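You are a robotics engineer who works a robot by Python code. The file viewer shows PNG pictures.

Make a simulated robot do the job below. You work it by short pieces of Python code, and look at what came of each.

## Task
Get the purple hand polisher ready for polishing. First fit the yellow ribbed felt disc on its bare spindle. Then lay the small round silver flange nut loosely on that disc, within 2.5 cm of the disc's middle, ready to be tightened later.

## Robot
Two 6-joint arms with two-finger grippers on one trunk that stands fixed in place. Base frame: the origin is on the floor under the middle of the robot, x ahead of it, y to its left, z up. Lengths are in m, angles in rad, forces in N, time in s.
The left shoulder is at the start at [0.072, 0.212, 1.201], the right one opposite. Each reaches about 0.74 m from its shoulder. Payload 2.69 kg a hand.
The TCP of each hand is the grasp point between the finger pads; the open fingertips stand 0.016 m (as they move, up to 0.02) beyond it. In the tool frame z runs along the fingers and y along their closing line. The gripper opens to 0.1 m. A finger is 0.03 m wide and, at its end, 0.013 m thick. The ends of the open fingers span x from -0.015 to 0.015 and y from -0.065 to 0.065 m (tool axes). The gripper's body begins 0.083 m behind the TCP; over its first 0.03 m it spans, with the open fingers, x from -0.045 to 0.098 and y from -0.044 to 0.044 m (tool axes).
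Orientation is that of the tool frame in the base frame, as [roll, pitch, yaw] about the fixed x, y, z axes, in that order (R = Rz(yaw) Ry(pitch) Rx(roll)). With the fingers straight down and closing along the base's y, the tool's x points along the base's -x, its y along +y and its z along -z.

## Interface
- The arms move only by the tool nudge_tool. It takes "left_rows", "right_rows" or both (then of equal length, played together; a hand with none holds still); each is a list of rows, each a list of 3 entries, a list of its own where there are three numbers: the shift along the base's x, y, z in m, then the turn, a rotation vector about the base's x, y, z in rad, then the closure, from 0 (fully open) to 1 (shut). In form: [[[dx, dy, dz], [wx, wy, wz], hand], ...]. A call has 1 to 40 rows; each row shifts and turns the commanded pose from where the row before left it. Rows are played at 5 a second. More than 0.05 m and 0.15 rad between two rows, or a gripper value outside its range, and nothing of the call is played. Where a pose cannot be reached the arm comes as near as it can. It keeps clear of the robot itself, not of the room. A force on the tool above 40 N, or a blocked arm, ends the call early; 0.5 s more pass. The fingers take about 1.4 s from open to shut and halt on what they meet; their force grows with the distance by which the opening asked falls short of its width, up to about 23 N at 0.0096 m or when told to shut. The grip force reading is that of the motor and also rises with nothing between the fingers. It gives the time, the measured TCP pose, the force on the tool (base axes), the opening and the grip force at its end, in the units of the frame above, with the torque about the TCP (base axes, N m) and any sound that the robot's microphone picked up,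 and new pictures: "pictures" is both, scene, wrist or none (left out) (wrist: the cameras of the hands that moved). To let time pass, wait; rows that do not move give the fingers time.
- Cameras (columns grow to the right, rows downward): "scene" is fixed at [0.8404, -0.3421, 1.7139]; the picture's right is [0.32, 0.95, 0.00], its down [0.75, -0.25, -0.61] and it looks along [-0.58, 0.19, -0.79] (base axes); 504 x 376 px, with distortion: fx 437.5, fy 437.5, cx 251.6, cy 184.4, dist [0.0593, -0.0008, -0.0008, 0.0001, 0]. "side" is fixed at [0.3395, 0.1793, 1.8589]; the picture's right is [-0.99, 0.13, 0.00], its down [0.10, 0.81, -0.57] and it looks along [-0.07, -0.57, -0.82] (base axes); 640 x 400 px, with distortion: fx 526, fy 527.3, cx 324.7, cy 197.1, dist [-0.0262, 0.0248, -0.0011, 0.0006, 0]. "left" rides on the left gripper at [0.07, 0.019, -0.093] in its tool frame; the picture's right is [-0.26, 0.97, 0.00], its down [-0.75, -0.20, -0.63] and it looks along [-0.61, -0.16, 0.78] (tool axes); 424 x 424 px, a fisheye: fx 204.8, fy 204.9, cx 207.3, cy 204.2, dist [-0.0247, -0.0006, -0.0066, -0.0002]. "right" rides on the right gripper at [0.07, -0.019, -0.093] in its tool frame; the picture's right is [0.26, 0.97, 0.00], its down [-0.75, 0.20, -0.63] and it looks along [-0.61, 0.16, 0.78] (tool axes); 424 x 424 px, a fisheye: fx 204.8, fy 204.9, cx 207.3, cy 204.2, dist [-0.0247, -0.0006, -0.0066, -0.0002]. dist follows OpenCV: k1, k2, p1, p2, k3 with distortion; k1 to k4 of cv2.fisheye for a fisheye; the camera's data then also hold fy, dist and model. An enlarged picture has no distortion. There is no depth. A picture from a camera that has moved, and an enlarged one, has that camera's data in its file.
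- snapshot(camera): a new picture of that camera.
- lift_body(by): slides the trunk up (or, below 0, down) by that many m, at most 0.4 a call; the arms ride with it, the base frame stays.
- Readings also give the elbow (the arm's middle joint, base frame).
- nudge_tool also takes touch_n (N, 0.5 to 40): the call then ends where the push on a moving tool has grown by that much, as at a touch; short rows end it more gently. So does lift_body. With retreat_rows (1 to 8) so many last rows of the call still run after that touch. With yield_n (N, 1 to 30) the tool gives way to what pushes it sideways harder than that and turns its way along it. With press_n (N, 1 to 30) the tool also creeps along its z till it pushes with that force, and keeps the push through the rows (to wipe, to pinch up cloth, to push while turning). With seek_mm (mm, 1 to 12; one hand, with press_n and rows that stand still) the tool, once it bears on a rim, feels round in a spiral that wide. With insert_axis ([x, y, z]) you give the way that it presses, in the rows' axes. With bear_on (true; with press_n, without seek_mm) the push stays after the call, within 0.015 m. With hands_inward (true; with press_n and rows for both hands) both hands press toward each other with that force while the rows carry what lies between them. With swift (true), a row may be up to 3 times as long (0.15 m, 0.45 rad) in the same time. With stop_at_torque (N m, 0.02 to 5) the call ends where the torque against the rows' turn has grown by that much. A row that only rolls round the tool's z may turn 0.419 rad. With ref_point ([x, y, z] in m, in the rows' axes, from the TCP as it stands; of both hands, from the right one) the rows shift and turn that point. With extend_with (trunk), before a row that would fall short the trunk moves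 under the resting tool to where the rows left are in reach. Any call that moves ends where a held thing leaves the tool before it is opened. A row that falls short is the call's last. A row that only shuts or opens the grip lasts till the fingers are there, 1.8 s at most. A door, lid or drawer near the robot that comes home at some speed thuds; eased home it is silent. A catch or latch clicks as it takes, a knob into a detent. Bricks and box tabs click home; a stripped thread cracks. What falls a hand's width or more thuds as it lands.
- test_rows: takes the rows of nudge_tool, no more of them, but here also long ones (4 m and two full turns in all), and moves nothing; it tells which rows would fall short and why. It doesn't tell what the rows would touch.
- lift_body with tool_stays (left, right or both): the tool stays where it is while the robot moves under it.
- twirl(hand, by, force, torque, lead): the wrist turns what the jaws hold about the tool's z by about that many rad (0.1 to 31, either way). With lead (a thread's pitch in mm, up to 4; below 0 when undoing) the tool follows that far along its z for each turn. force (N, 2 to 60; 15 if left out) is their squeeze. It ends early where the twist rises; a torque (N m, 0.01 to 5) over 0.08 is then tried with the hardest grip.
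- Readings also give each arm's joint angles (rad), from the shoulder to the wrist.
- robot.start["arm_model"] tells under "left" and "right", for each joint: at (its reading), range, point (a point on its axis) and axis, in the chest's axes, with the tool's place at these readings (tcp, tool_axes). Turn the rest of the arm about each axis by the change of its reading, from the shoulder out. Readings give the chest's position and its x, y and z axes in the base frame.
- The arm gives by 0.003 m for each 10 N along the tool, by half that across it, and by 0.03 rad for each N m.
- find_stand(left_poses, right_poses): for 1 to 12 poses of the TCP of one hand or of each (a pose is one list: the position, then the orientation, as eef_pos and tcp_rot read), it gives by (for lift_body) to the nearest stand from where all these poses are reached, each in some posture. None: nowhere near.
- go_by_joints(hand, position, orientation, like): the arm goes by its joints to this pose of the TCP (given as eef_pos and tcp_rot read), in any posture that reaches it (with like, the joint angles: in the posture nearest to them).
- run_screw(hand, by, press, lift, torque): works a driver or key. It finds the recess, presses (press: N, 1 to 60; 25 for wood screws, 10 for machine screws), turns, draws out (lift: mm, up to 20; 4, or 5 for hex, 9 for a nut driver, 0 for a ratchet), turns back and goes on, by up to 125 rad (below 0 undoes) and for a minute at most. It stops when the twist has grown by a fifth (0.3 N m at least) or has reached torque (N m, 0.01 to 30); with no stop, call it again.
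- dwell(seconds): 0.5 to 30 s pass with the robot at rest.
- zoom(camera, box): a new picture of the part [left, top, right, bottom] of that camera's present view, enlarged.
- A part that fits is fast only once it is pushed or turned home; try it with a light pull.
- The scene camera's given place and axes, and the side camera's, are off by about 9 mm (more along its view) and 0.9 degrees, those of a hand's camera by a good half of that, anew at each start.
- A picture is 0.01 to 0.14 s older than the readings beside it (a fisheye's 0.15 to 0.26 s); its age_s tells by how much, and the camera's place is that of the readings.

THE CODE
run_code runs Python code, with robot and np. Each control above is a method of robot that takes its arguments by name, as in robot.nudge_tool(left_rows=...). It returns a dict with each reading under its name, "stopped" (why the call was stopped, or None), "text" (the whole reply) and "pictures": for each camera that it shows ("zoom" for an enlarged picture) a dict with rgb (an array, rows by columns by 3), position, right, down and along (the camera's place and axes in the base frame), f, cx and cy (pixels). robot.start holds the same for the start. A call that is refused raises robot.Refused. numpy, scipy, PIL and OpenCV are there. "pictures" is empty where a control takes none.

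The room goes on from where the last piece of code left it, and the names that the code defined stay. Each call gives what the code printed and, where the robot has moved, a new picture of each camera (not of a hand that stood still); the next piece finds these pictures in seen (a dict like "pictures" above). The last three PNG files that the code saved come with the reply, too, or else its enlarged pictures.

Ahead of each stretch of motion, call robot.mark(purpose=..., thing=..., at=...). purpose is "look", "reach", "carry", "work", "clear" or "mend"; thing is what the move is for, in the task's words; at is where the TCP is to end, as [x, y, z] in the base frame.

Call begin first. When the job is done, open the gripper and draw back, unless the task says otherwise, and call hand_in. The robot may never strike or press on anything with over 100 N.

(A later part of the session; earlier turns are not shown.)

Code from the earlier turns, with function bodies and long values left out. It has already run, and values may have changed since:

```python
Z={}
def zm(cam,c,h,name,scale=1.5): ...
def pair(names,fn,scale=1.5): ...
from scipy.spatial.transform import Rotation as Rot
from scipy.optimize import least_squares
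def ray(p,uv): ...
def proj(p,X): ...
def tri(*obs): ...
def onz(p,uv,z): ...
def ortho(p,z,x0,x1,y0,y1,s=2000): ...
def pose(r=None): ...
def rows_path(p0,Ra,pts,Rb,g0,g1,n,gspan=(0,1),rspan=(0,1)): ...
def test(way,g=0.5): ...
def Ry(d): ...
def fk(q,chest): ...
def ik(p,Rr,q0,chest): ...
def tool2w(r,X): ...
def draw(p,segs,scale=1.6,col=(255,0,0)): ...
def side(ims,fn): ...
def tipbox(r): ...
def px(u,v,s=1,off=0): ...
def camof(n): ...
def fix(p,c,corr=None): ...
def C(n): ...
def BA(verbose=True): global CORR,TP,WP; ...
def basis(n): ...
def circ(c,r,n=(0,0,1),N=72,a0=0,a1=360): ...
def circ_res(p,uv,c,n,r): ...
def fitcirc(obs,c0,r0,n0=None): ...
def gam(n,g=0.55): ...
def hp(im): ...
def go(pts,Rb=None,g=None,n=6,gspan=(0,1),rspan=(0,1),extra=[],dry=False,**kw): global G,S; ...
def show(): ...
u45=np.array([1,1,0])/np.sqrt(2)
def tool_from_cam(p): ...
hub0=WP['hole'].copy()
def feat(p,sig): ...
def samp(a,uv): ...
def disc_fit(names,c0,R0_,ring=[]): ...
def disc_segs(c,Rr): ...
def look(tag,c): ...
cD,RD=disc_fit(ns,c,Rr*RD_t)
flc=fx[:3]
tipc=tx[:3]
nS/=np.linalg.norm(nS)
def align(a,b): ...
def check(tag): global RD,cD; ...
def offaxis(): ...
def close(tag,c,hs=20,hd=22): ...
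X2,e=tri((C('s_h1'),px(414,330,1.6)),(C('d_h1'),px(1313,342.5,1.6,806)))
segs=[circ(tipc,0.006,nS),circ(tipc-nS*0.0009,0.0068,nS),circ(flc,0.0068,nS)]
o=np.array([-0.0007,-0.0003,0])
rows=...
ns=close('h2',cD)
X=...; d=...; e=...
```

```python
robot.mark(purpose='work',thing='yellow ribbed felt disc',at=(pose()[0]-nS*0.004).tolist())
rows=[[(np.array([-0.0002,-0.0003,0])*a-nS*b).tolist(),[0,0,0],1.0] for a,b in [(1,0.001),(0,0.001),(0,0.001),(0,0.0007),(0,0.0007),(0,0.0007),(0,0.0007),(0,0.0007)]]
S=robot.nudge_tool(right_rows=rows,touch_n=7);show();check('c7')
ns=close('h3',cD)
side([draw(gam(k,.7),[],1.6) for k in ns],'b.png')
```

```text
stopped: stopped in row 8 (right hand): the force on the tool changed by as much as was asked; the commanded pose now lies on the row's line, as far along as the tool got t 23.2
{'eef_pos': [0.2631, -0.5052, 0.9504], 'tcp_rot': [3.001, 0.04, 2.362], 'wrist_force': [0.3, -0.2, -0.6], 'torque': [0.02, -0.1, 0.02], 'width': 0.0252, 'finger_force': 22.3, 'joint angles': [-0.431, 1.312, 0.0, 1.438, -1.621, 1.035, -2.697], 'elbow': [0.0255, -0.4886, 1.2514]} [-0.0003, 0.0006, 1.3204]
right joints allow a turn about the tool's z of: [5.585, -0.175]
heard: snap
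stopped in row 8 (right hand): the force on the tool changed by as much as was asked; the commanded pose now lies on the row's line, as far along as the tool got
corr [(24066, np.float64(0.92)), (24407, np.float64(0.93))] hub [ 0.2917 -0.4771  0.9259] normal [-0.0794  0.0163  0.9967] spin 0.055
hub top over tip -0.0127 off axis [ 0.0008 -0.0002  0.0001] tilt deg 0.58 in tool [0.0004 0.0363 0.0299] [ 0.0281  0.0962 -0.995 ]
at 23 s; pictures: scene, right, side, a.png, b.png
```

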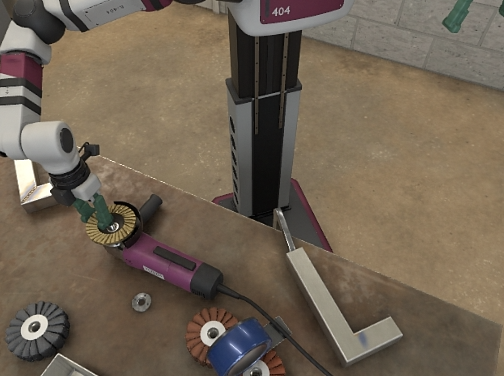

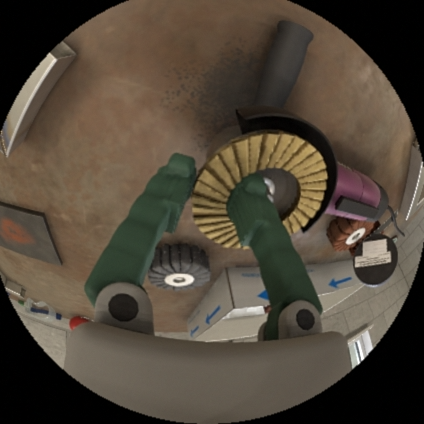

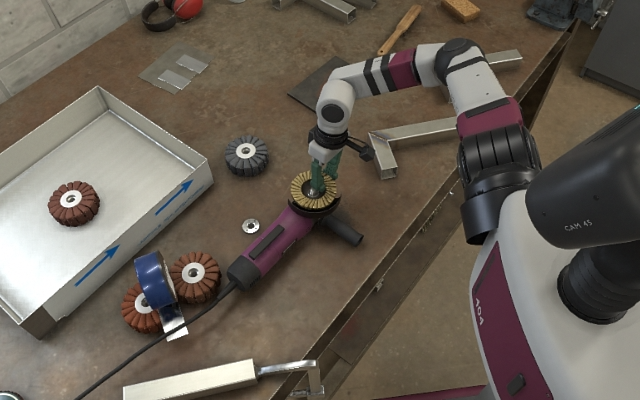

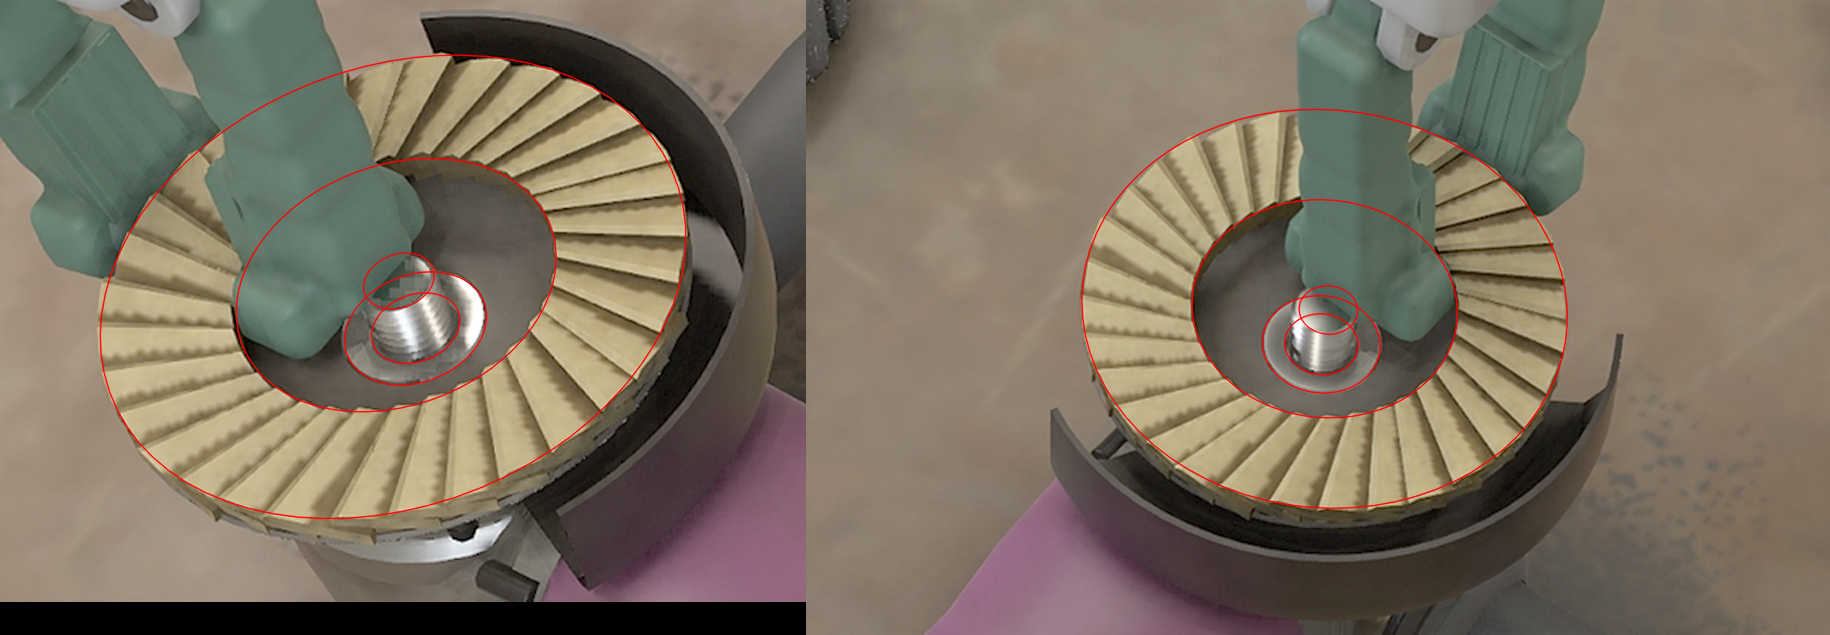

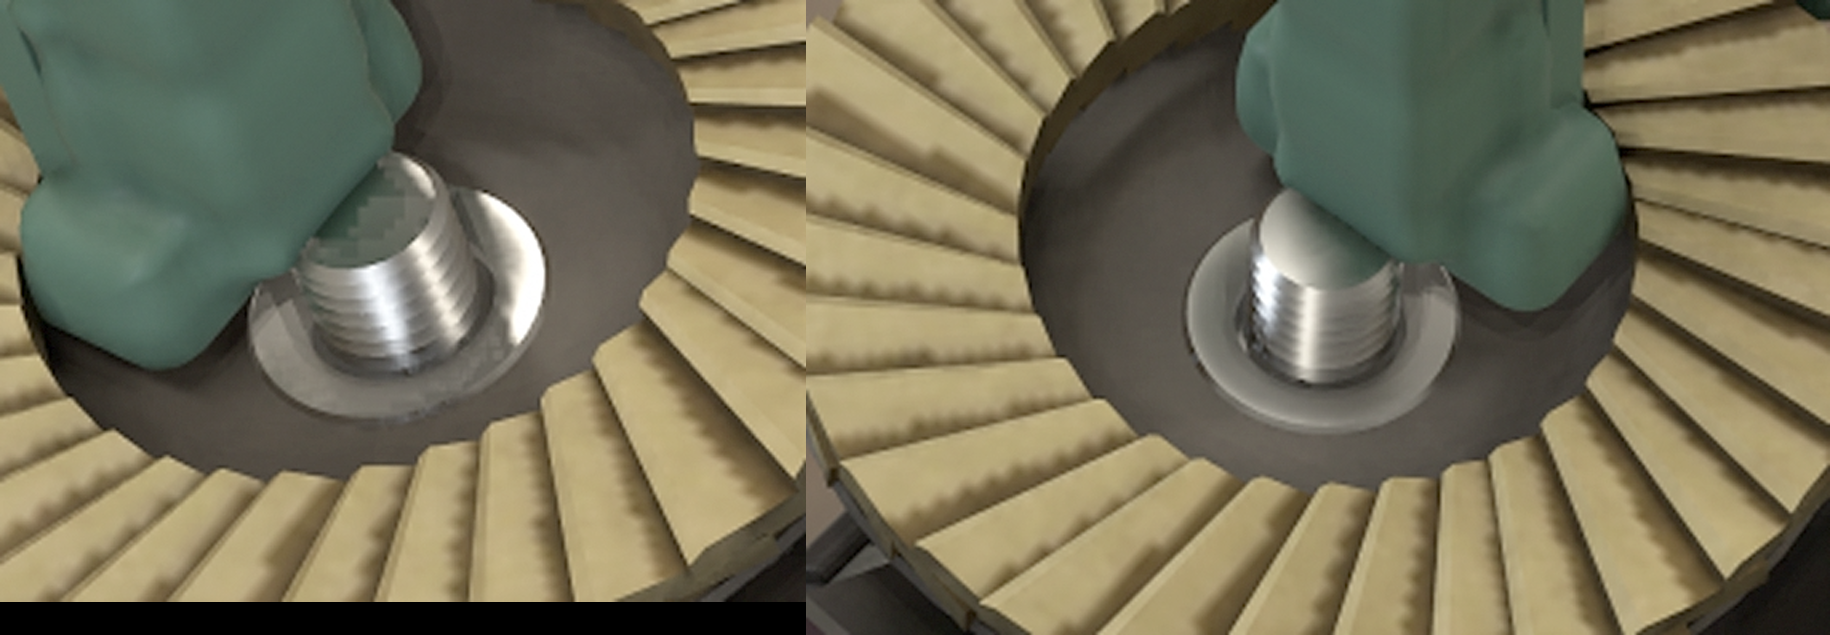

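```python
robot.mark(purpose='clear',thing='yellow ribbed felt disc',at=(pose()[0]+nS*0.035).tolist())
G=0.685
rows=[[[0,0,0],[0,0,0],G],[(-u45*0.0007+nS*0.0005).tolist(),[0,0,0],G]]
S=robot.nudge_tool(right_rows=rows);show();check('c8')
zm('right',(215,195),110,'r_rel');side([draw(gam('r_rel',.55),[],2)],'b.png')
```

```text
stopped: None t 24.1
{'eef_pos': [0.2629, -0.5053, 0.95], 'tcp_rot': [3.014, 0.037, 2.363], 'wrist_force': [0.4, -0.1, -0.5], 'torque': [0.03, -0.02, 0.0], 'width': 0.0314, 'finger_force': 0.1, 'joint angles': [-0.424, 1.312, 0.0, 1.442, -1.637, 1.047, -2.686], 'elbow': [0.0259, -0.4895, 1.2497]} [0.0001, 0.0007, 1.3204]
right joints allow a turn about the tool's z of: [5.585, -0.175]
corr [(24335, np.float64(0.92)), (24903, np.float64(0.93))] hub [ 0.2911 -0.4766  0.9257] normal [-0.0857  0.0221  0.9961] spin 0.055
hub top over tip -0.0129 off axis [0.0002 0.0002 0.    ] tilt deg 0.8 in tool [0.0009 0.0368 0.0292] [ 0.0396  0.083  -0.9958]
at 24 s; pictures: scene, right, side, a.png, b.png
```

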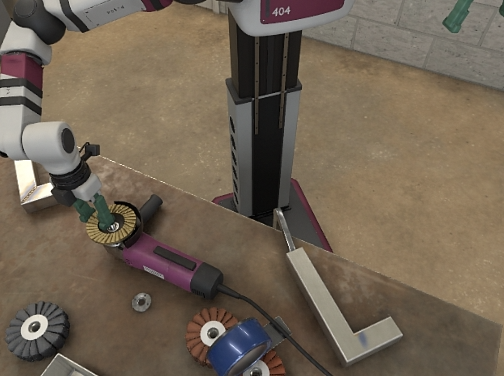

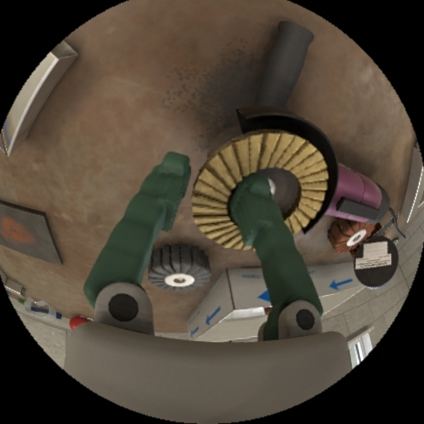

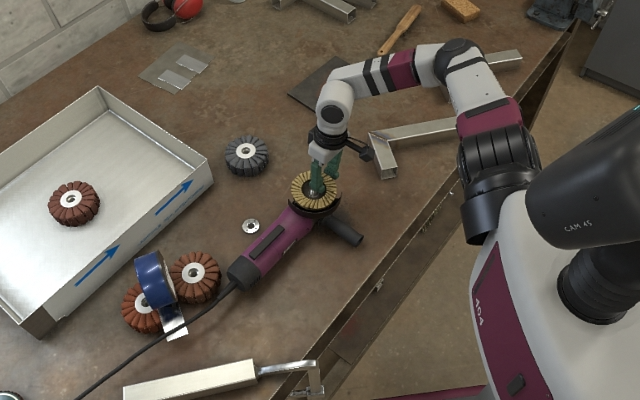

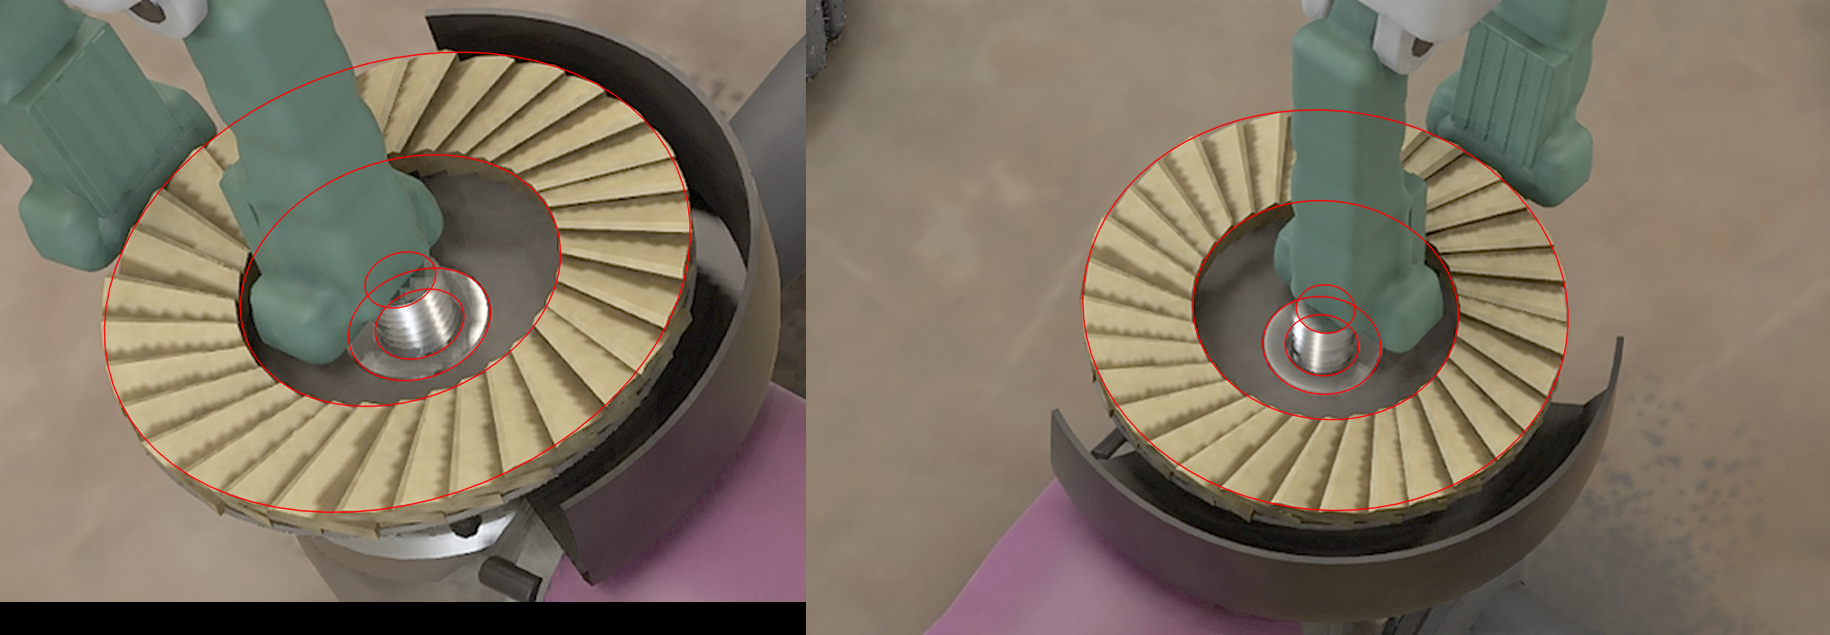

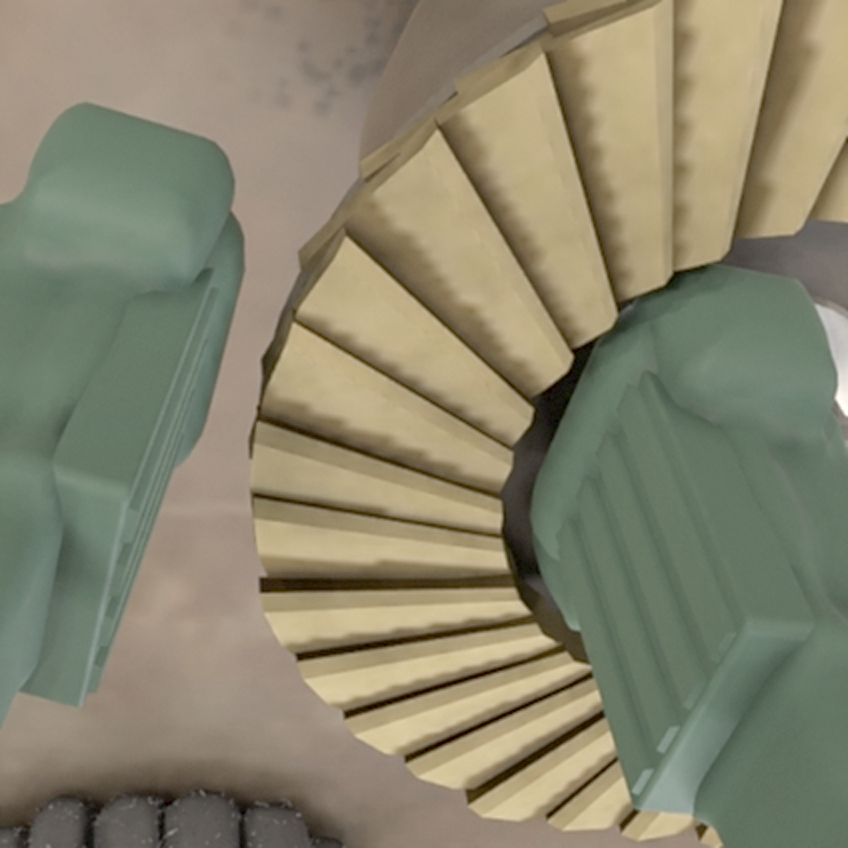

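```python
nS=RD.apply([0,0,1]);cSeat=cD.copy();RSeat=RD
top=[('s_nut2',px(u,v,1.4)) for u,v in [(152,310),(165,380),(220,440),(310,461),(415,432),(490,365),(529,260),(510,175),(450,120),(370,102),(260,130),(180,215)]]+[('d_nut2',px(u,v,1.4,706)) for u,v in [(970,285),(990,355),(1050,408),(1130,425),(1230,400),(1305,335),(1330,255),(1305,180),(1240,130),(1165,118),(1070,142),(995,210)]]
nx,e=fitcirc(top,[0.438,-0.457,0.851],0.0185,n0=[0,0,1]);print(nx,e)
nc=nx[:3]
segs=[circ(nc,nx[3]),circ(nc-[0,0,0.0012],0.0199),circ(nc-[0,0,0.0065],0.0199),circ(nc-[0,0,0.0015],0.0075),circ(nc-[0,0,0.0065],0.0075)]
side([draw(gam(k,.6),segs,1.6) for k in ['s_nut2','d_nut2']],'a.png')
side([draw(gam(k,.6),[],1.6) for k in ['s_nut2','d_nut2']],'b.png')
```

```text
[ 0.4387 -0.4567  0.8506  0.019   0.      0.    ] 0.00019538981547079437
at 24 s; pictures: a.png, b.png
```

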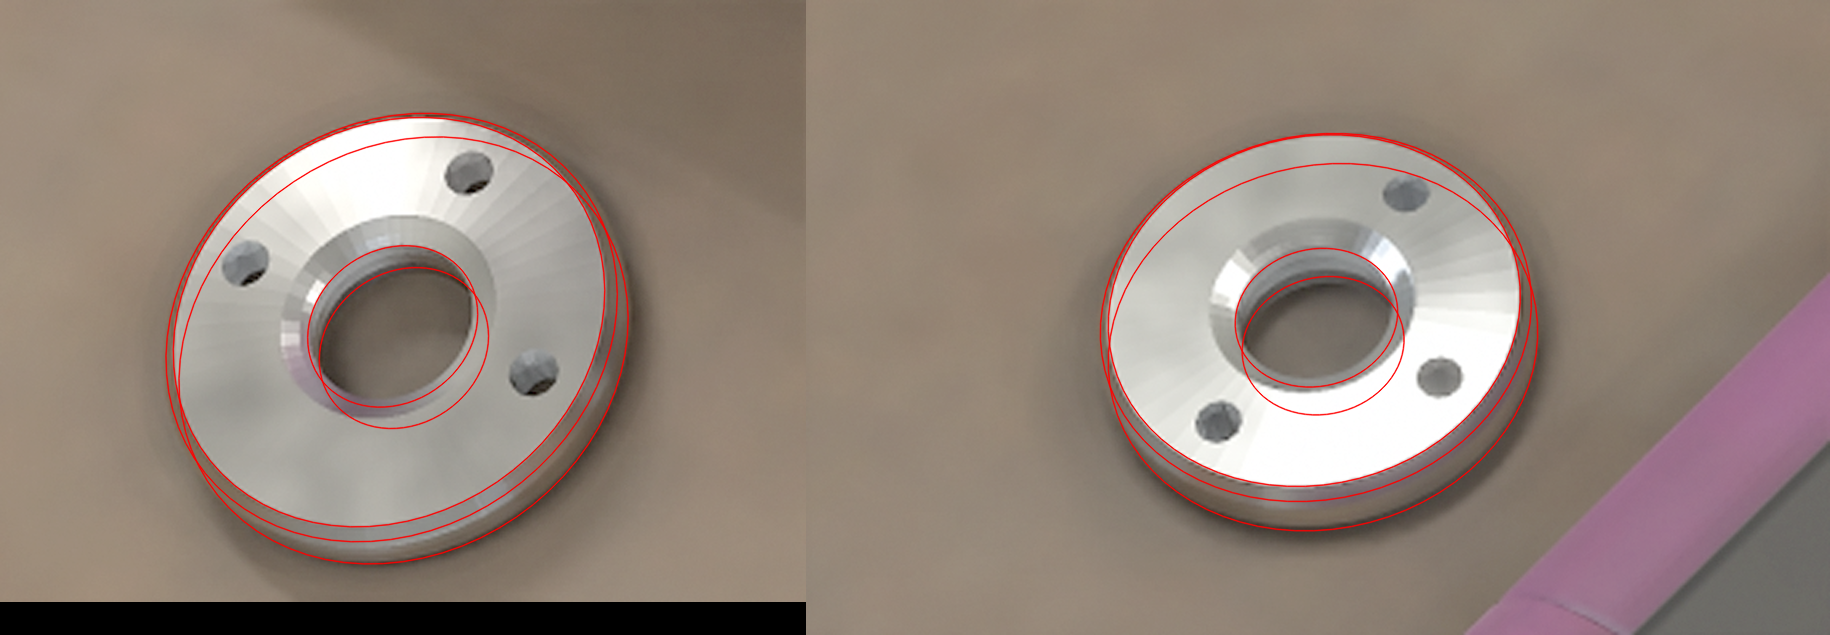

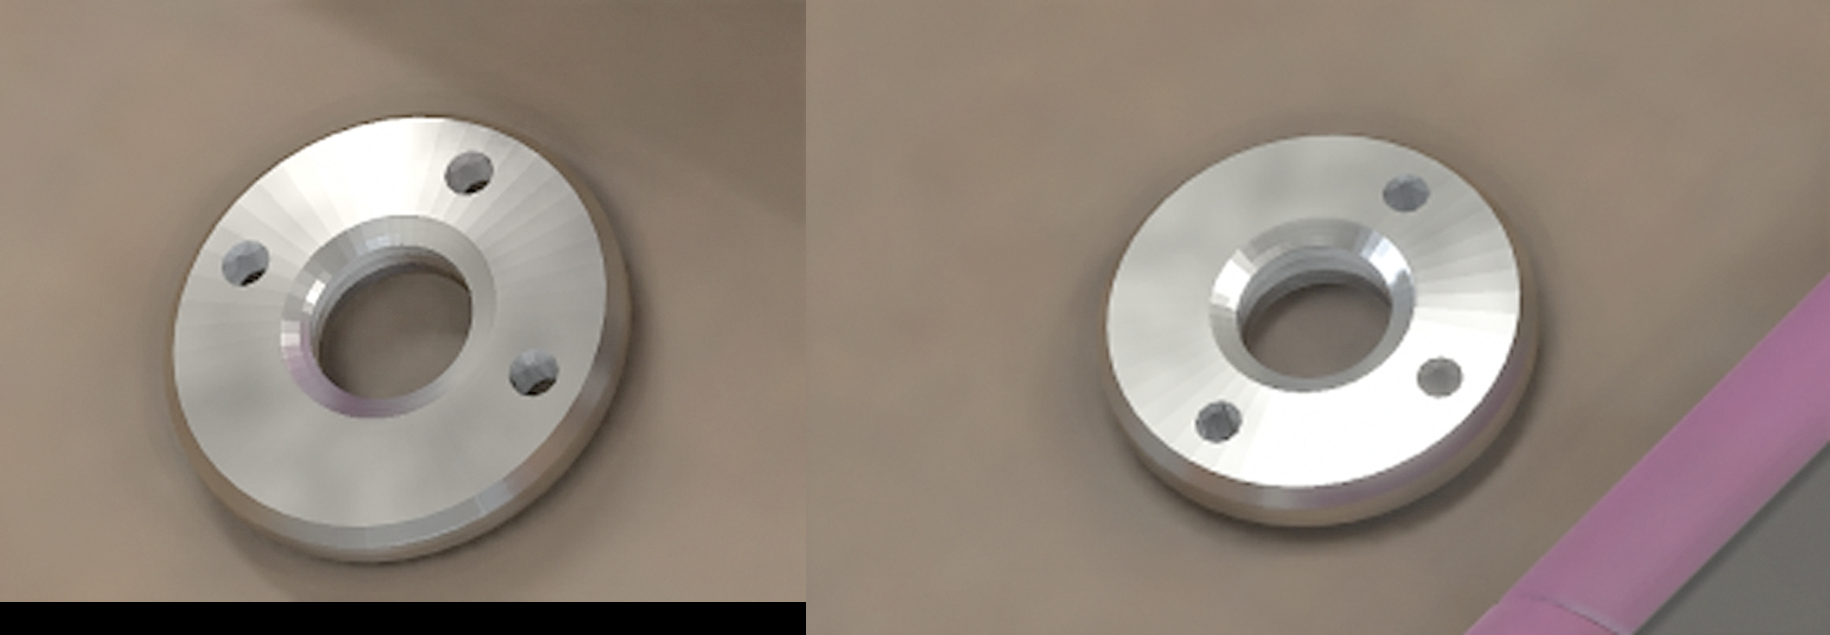

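```python
Rn=Ry(-50)
p,Rr=pose()
pn=np.r_[nc[:2],0.885]
pts_=[p+nS*0.06,p+nS*0.07+[0.03,0,0],[0.44,-0.46,1.04],pn+[0,0,0.08],pn]
rows=go(pts_,Rn,0.44,n=15,gspan=(0.35,0.7),rspan=(0.15,0.75),dry=True)
q=np.array(S['right_joint angles']);pp=p.copy();R_=Rr
for r in rows:
    pp=pp+r[0];R_=Rot.from_rotvec(r[1])*R_;q,e=ik(pp,R_,q,np.array(S['chest position']));print(pp,round(r[2],2),q,round(e,4))
```

```text
every row is in reach
[ 0.2625 -0.5051  0.958 ] 0.69 [-0.4425  1.3443  0.      1.4546 -1.6068  1.0371 -2.6811] 0.0
[ 0.2635 -0.5046  0.9712] 0.69 [-0.4723  1.4013  0.      1.4818 -1.5553  1.017  -2.6658] 0.0
[ 0.2703 -0.503   0.9873] 0.69 [-0.4791  1.4591  0.      1.5036 -1.5089  1.0147 -2.6437] 0.0
[ 0.2865 -0.4994  1.0006] 0.69 [-0.398   1.4623  0.      1.5041 -1.5402  1.0948 -2.5898] 0.0
[ 0.3088 -0.4941  1.0084] 0.69 [-0.2475  1.4027  0.      1.4813 -1.6398  1.2397 -2.53  ] 0.0
[ 0.3341 -0.4876  1.0112] 0.65 [-0.0819  1.3119  0.      1.4384 -1.7642  1.3914 -2.4914] 0.0
[ 0.3606 -0.4806  1.0091] 0.6 [ 0.0719  1.2103  0.      1.3764 -1.8972  1.5179 -2.4779] 0.0
[ 0.3864 -0.4734  1.0015] 0.56 [ 0.2024  1.1085  0.      1.2959 -2.0316  1.6026 -2.4863] 0.0
[ 0.409  -0.4667  0.9874] 0.51 [ 0.3037  1.0136  0.      1.2001 -2.1583  1.6382 -2.5099] 0.0
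[ 0.4252 -0.4617  0.9674] 0.46 [ 0.3726  0.9329  0.      1.0975 -2.2648  1.6284 -2.5397] 0.0
[ 0.4339 -0.4587  0.9451] 0.44 [ 0.4064  0.8746  0.      1.005  -2.3305  1.5807 -2.5755] 0.0
[ 0.4375 -0.4573  0.924 ] 0.44 [ 0.4219  0.8332  0.      0.9252 -2.3685  1.5219 -2.6111] 0.0
[ 0.4385 -0.4568  0.9063] 0.44 [ 0.4325  0.8029  0.      0.8554 -2.3931  1.4677 -2.6421] 0.0
[ 0.4387 -0.4567  0.893 ] 0.44 [ 0.4418  0.7816  0.      0.7979 -2.4086  1.4238 -2.6673] 0.0
[ 0.4387 -0.4567  0.885 ] 0.44 [ 0.4488  0.7691  0.      0.7599 -2.417   1.3956 -2.6837] 0.0
at 24 s; pictures: scene, side
```

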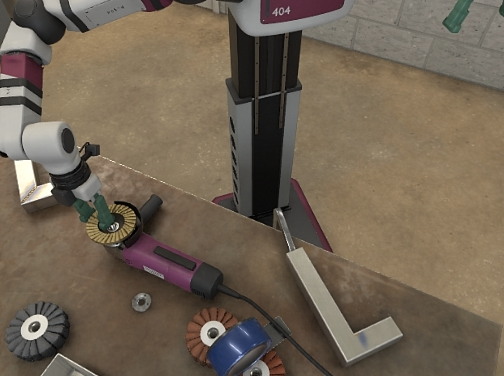

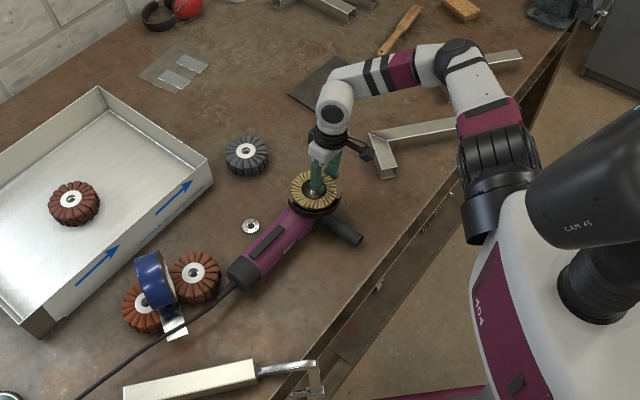

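```python
robot.mark(purpose='reach',thing='small round silver flange nut',at=[float(nc[0]),float(nc[1]),0.865])
go(pts_,Rn,0.44,n=15,gspan=(0.35,0.7),rspan=(0.15,0.75))
S4=dict(S)
uv=proj(fix(seen['right'] if False else robot.snapshot(camera='right')['pictures']['right'],'right'),nc)[0];print(uv)
zm('right',uv,110,'r_n1');t,Rr=tool_from_cam(Z['r_n1']);print(t,Rr.as_euler('xyz'))
side([draw(gam('r_n1',.7),[circ(nc,0.019),circ(nc,0.0095)],2)],'b.png')
ns=close('n1',nc+[0,0,0.012],50,56)
side([draw(gam(k,.7),[circ(nc,0.019)],1.6) for k in ns],'a.png')
ns=look('c9',cSeat+[0,0,0.008]);cD,RD=disc_fit(ns,cSeat,RSeat)
side([draw(gam(k,.7),[circ(tipc,0.006,nS)],1.6) for k in ns],'c.png')
```

```text
stopped: None t 27.5
{'eef_pos': [0.4393, -0.4568, 0.8847], 'tcp_rot': [3.139, 0.0, 2.269], 'wrist_force': [0.1, 0.7, -0.6], 'torque': [0.05, 0.01, -0.02], 'width': 0.0557, 'finger_force': 0.1, 'joint angles': [0.449, 0.77, 0.0, 0.761, -2.412, 1.396, -2.686], 'elbow': [0.2164, -0.4029, 1.1488]} [0.0005, 0.0002, 1.3201]
right joints allow a turn about the tool's z of: [5.585, -0.175]
[212.0387 177.2659]
[ 0.439  -0.4566  0.8837] [ 3.1394 -0.0017  2.2725]
corr [(11209, np.float64(0.92)), (30339, np.float64(0.96))] hub [ 0.291  -0.4766  0.9258] normal [-0.0845  0.0206  0.9962] spin 0.056
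at 28 s; pictures: scene, right, side, b.png, a.png, c.png
```

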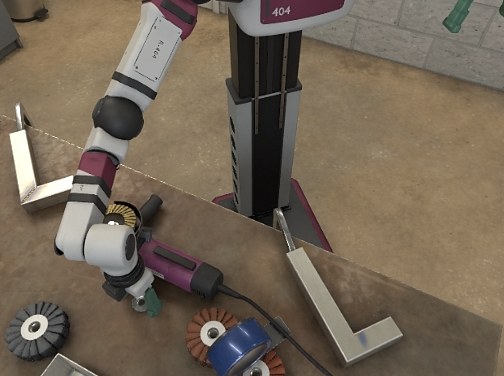

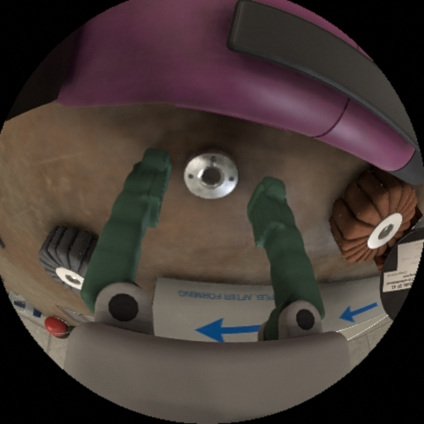

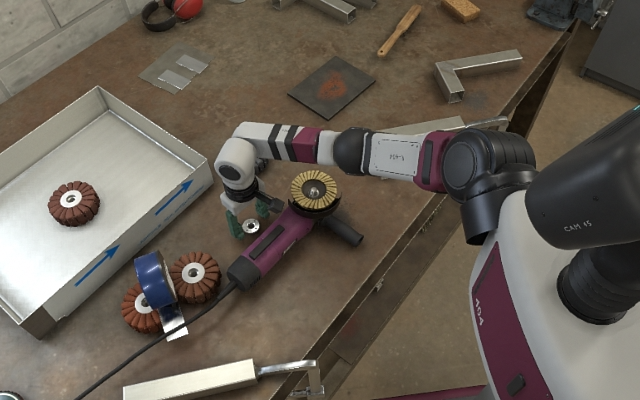

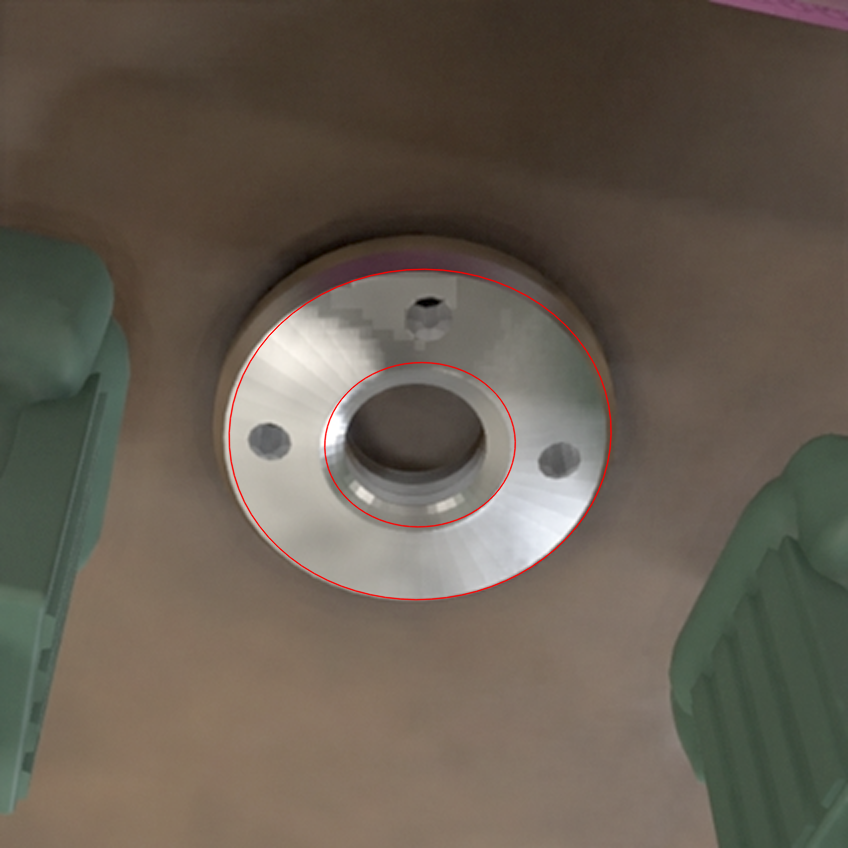

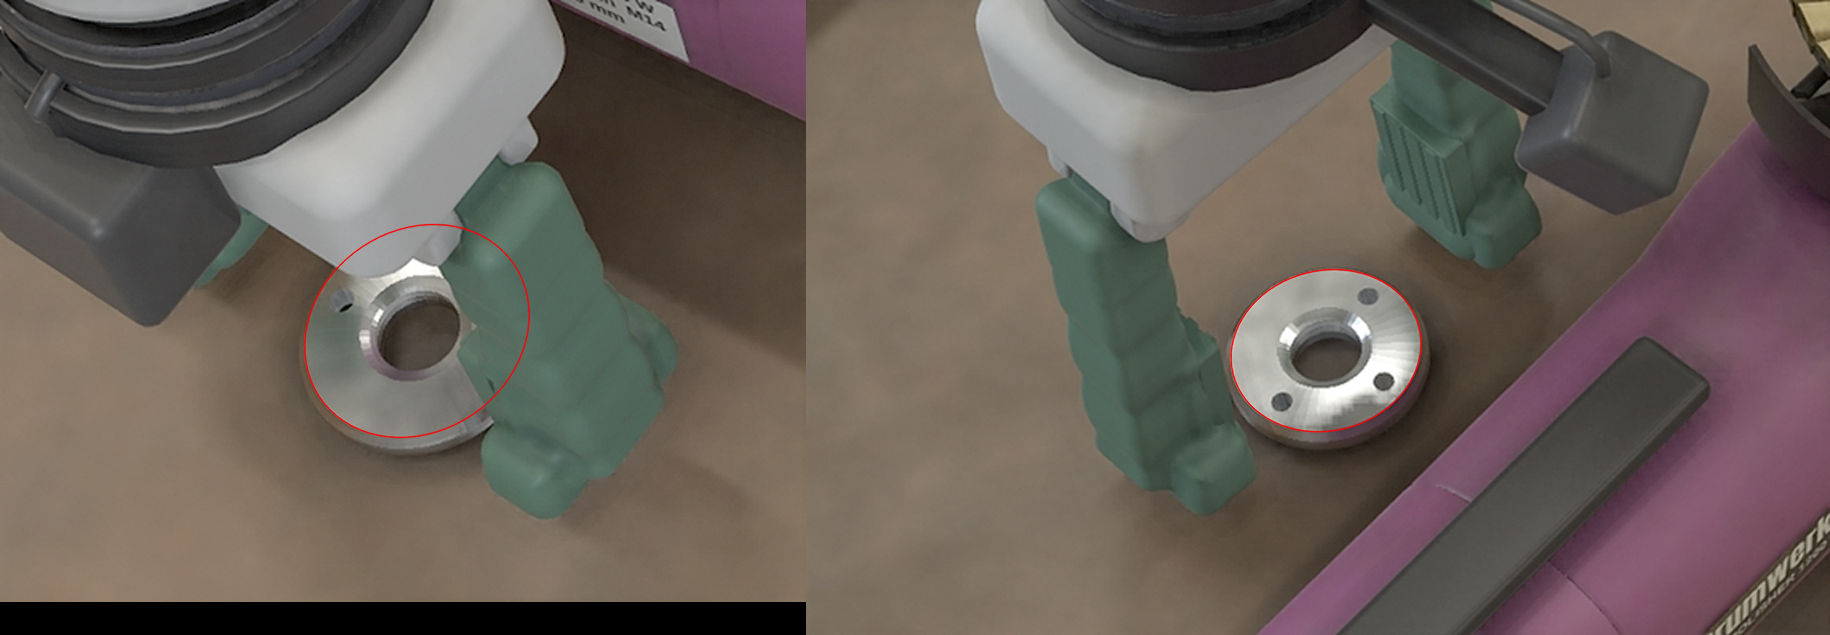

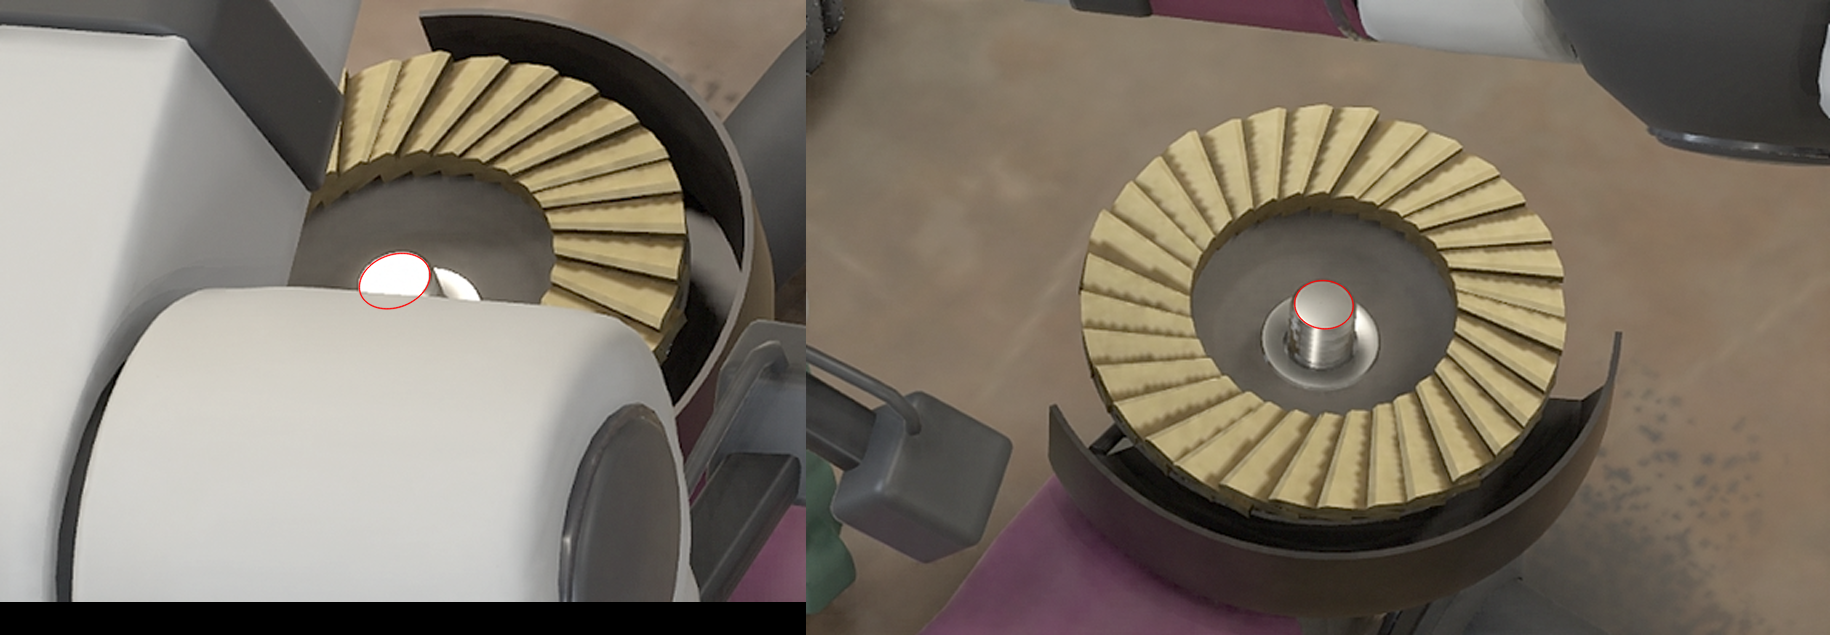

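```python
G=0.5
rows=[[[0,0,-b],[0,0,0],G] for b in [0.004,0.005,0.005,0.003,0.002,0.001,0.001,0.001,0.001,0.001,0.001]]+[[[0,0,0.001],[0,0,0],G]]
S=robot.nudge_tool(right_rows=rows,touch_n=3,retreat_rows=1);show()
zm('right',(212,190),110,'r_n2');t,Rr=tool_from_cam(Z['r_n2']);print(t,Rr.as_euler('xyz'))
side([draw(gam('r_n2',.6),[circ(nc,0.019)],2)],'b.png')
ns=close('n2',nc,40,44)
side([draw(gam(k,.7),[],1.6) for k in ns],'a.png')
```

```text
stopped: None t 29.7
{'eef_pos': [0.4386, -0.4539, 0.8708], 'tcp_rot': [3.139, 0.0, 2.269], 'wrist_force': [0.3, 0.6, -0.7], 'torque': [0.01, 0.0, -0.02], 'width': 0.0501, 'finger_force': 0.0, 'joint angles': [0.456, 0.747, 0.0, 0.703, -2.426, 1.347, -2.709], 'elbow': [0.2159, -0.3955, 1.1479]} [0.0006, 0.0002, 1.3201]
right joints allow a turn about the tool's z of: [5.585, -0.175]
a touch in row 5; it went on from row 12
[ 0.4392 -0.4543  0.8725] [3.1367 0.0017 2.273 ]
at 30 s; pictures: scene, right, side, b.png, a.png
```

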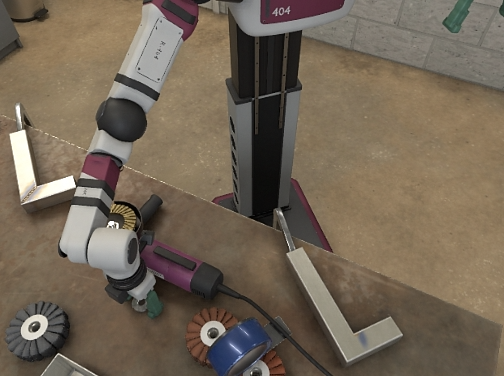

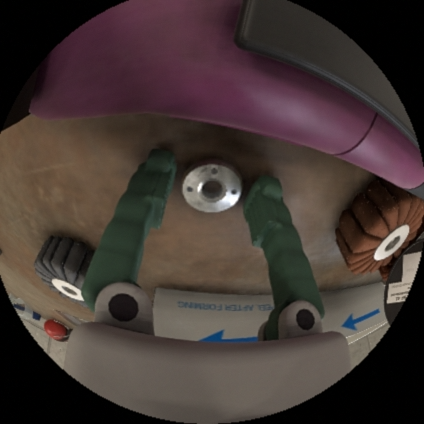

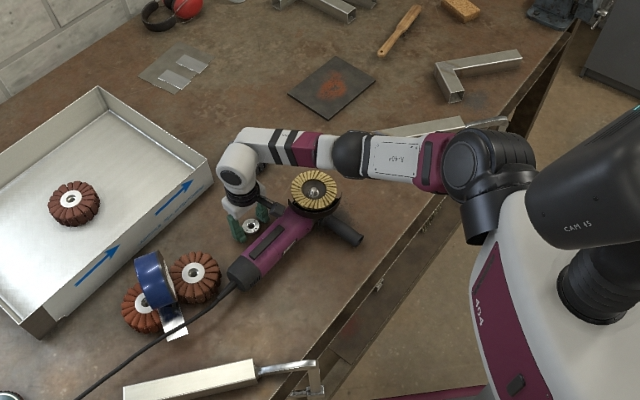

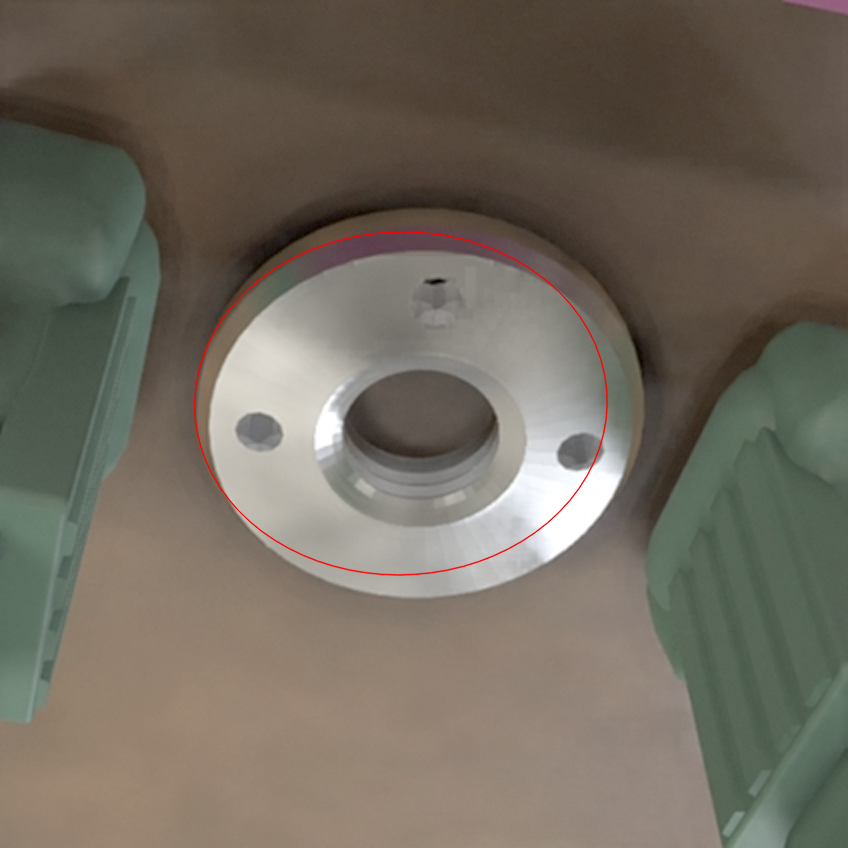

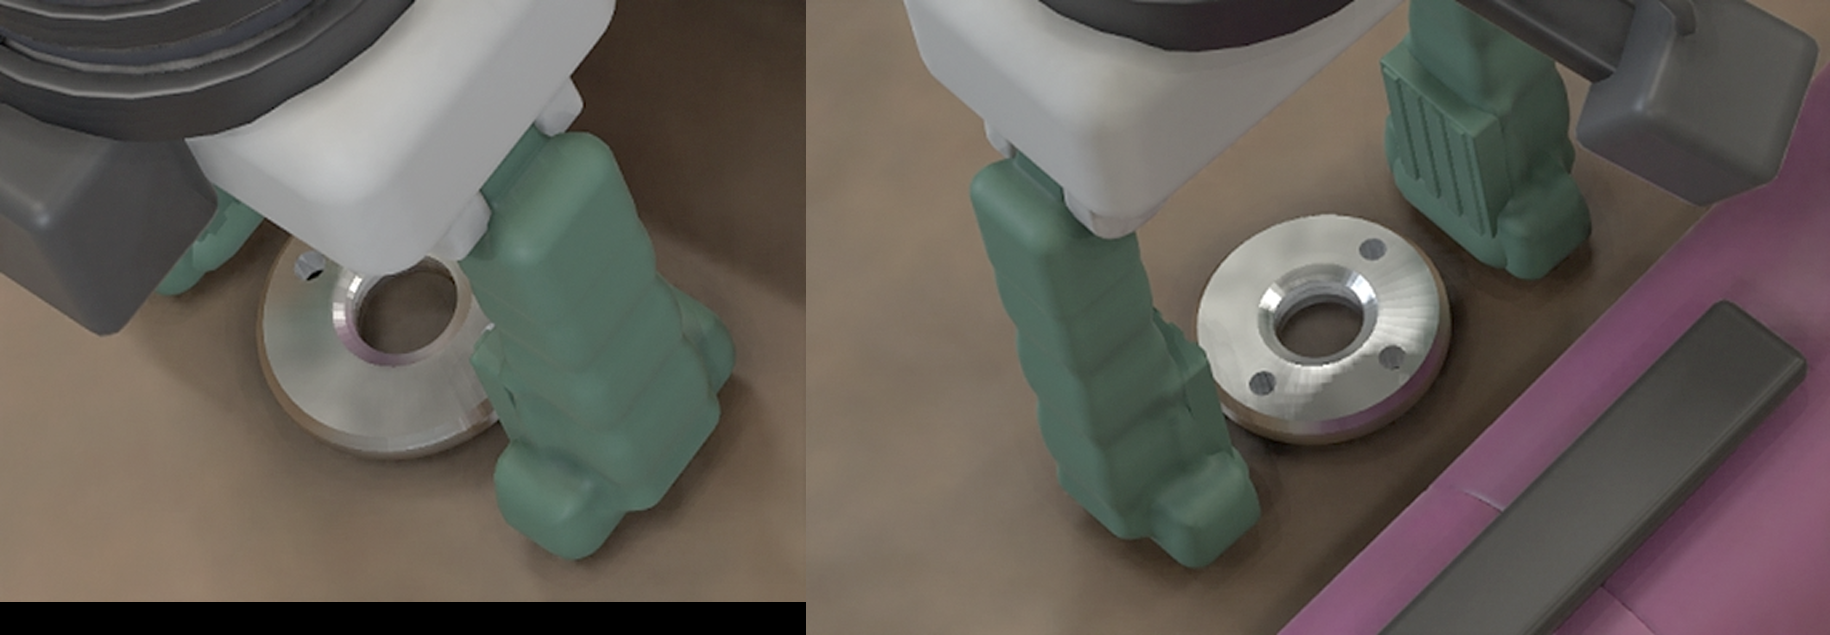

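```python
def hand_pos(name,obs):
    p=C(name)
    def f(x):
        q=dict(p);q['position']=p['position']+x
        return np.concatenate([proj(q,X)[0]-uv for X,uv in obs])
    s=least_squares(f,np.zeros(3),x_scale=.001);t,Rr=tool_from_cam(Z[name]);return t+s.x,Rr,np.abs(s.fun).max()
print(hand_pos('r_n1',[(WP['nh1'],px(429,319,2)),(WP['nh2'],px(269,441,2)),(WP['nh3'],px(559,460,2))]))
tN,RN,e=hand_pos('r_n2',[(WP['nh1'],px(438,303,2)),(WP['nh2'],px(259,432,2)),(WP['nh3'],px(581,452,2))]);print(tN,e)
# camera block corners, from the side camera
zm('side',(272,212),70,'d_cam');zm('scene',(140,255),70,'s_cam')
side([draw(gam('s_cam',.6),[],1.6),draw(gam('d_cam',.6),[],1.6)],'a.png')
cb=tN+RN.apply([[0.07,-0.019,-0.093],[0.098,-0.044,-0.083],[0.098,0.044,-0.083],[0.098,0,-0.083]]);print(cb)
print('paddle',WP['p1'],WP['p3'],'guard',WP['gB'])
for a,b in [((1193,566),None)]:
    print(onz(C('d_n2'),px(1193,566,1.6,806),0.85), tN+RN.apply([0.013,0.035,0.018]))
seg=[tN+RN.apply([[-.015,s*.026,.018],[.015,s*.026,.018],[.015,s*.038,.019],[-.015,s*.038,.019],[-.015,s*.026,.018]]) for s in (1,-1)]
side([draw(gam(k,.7),seg,1.6) for k in ['s_n2','d_n2']],'b.png')
```

```text
(array([ 0.4388, -0.4559,  0.8846]), Rotation.from_matrix(array([[-0.6455,  0.7638,  0.0005],
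                            [ 0.7638,  0.6455,  0.0027],
                            [ 0.0017,  0.0022, -1.    ]])), np.float64(0.17052317392088412))
[ 0.4382 -0.4558  0.8691] 0.14155367366015525
[[ 0.378  -0.4148  0.9618]
 [ 0.3409 -0.4095  0.9517]
 [ 0.4081 -0.3527  0.9521]
 [ 0.3745 -0.3811  0.9519]]
paddle [ 0.3626 -0.3969  0.9196] [ 0.4284 -0.3319  0.9252] guard [ 0.347  -0.4561  0.9424]
[ 0.46   -0.4145  0.85  ] [ 0.4566 -0.4232  0.8512]
at 30 s; pictures: a.png, b.png
```

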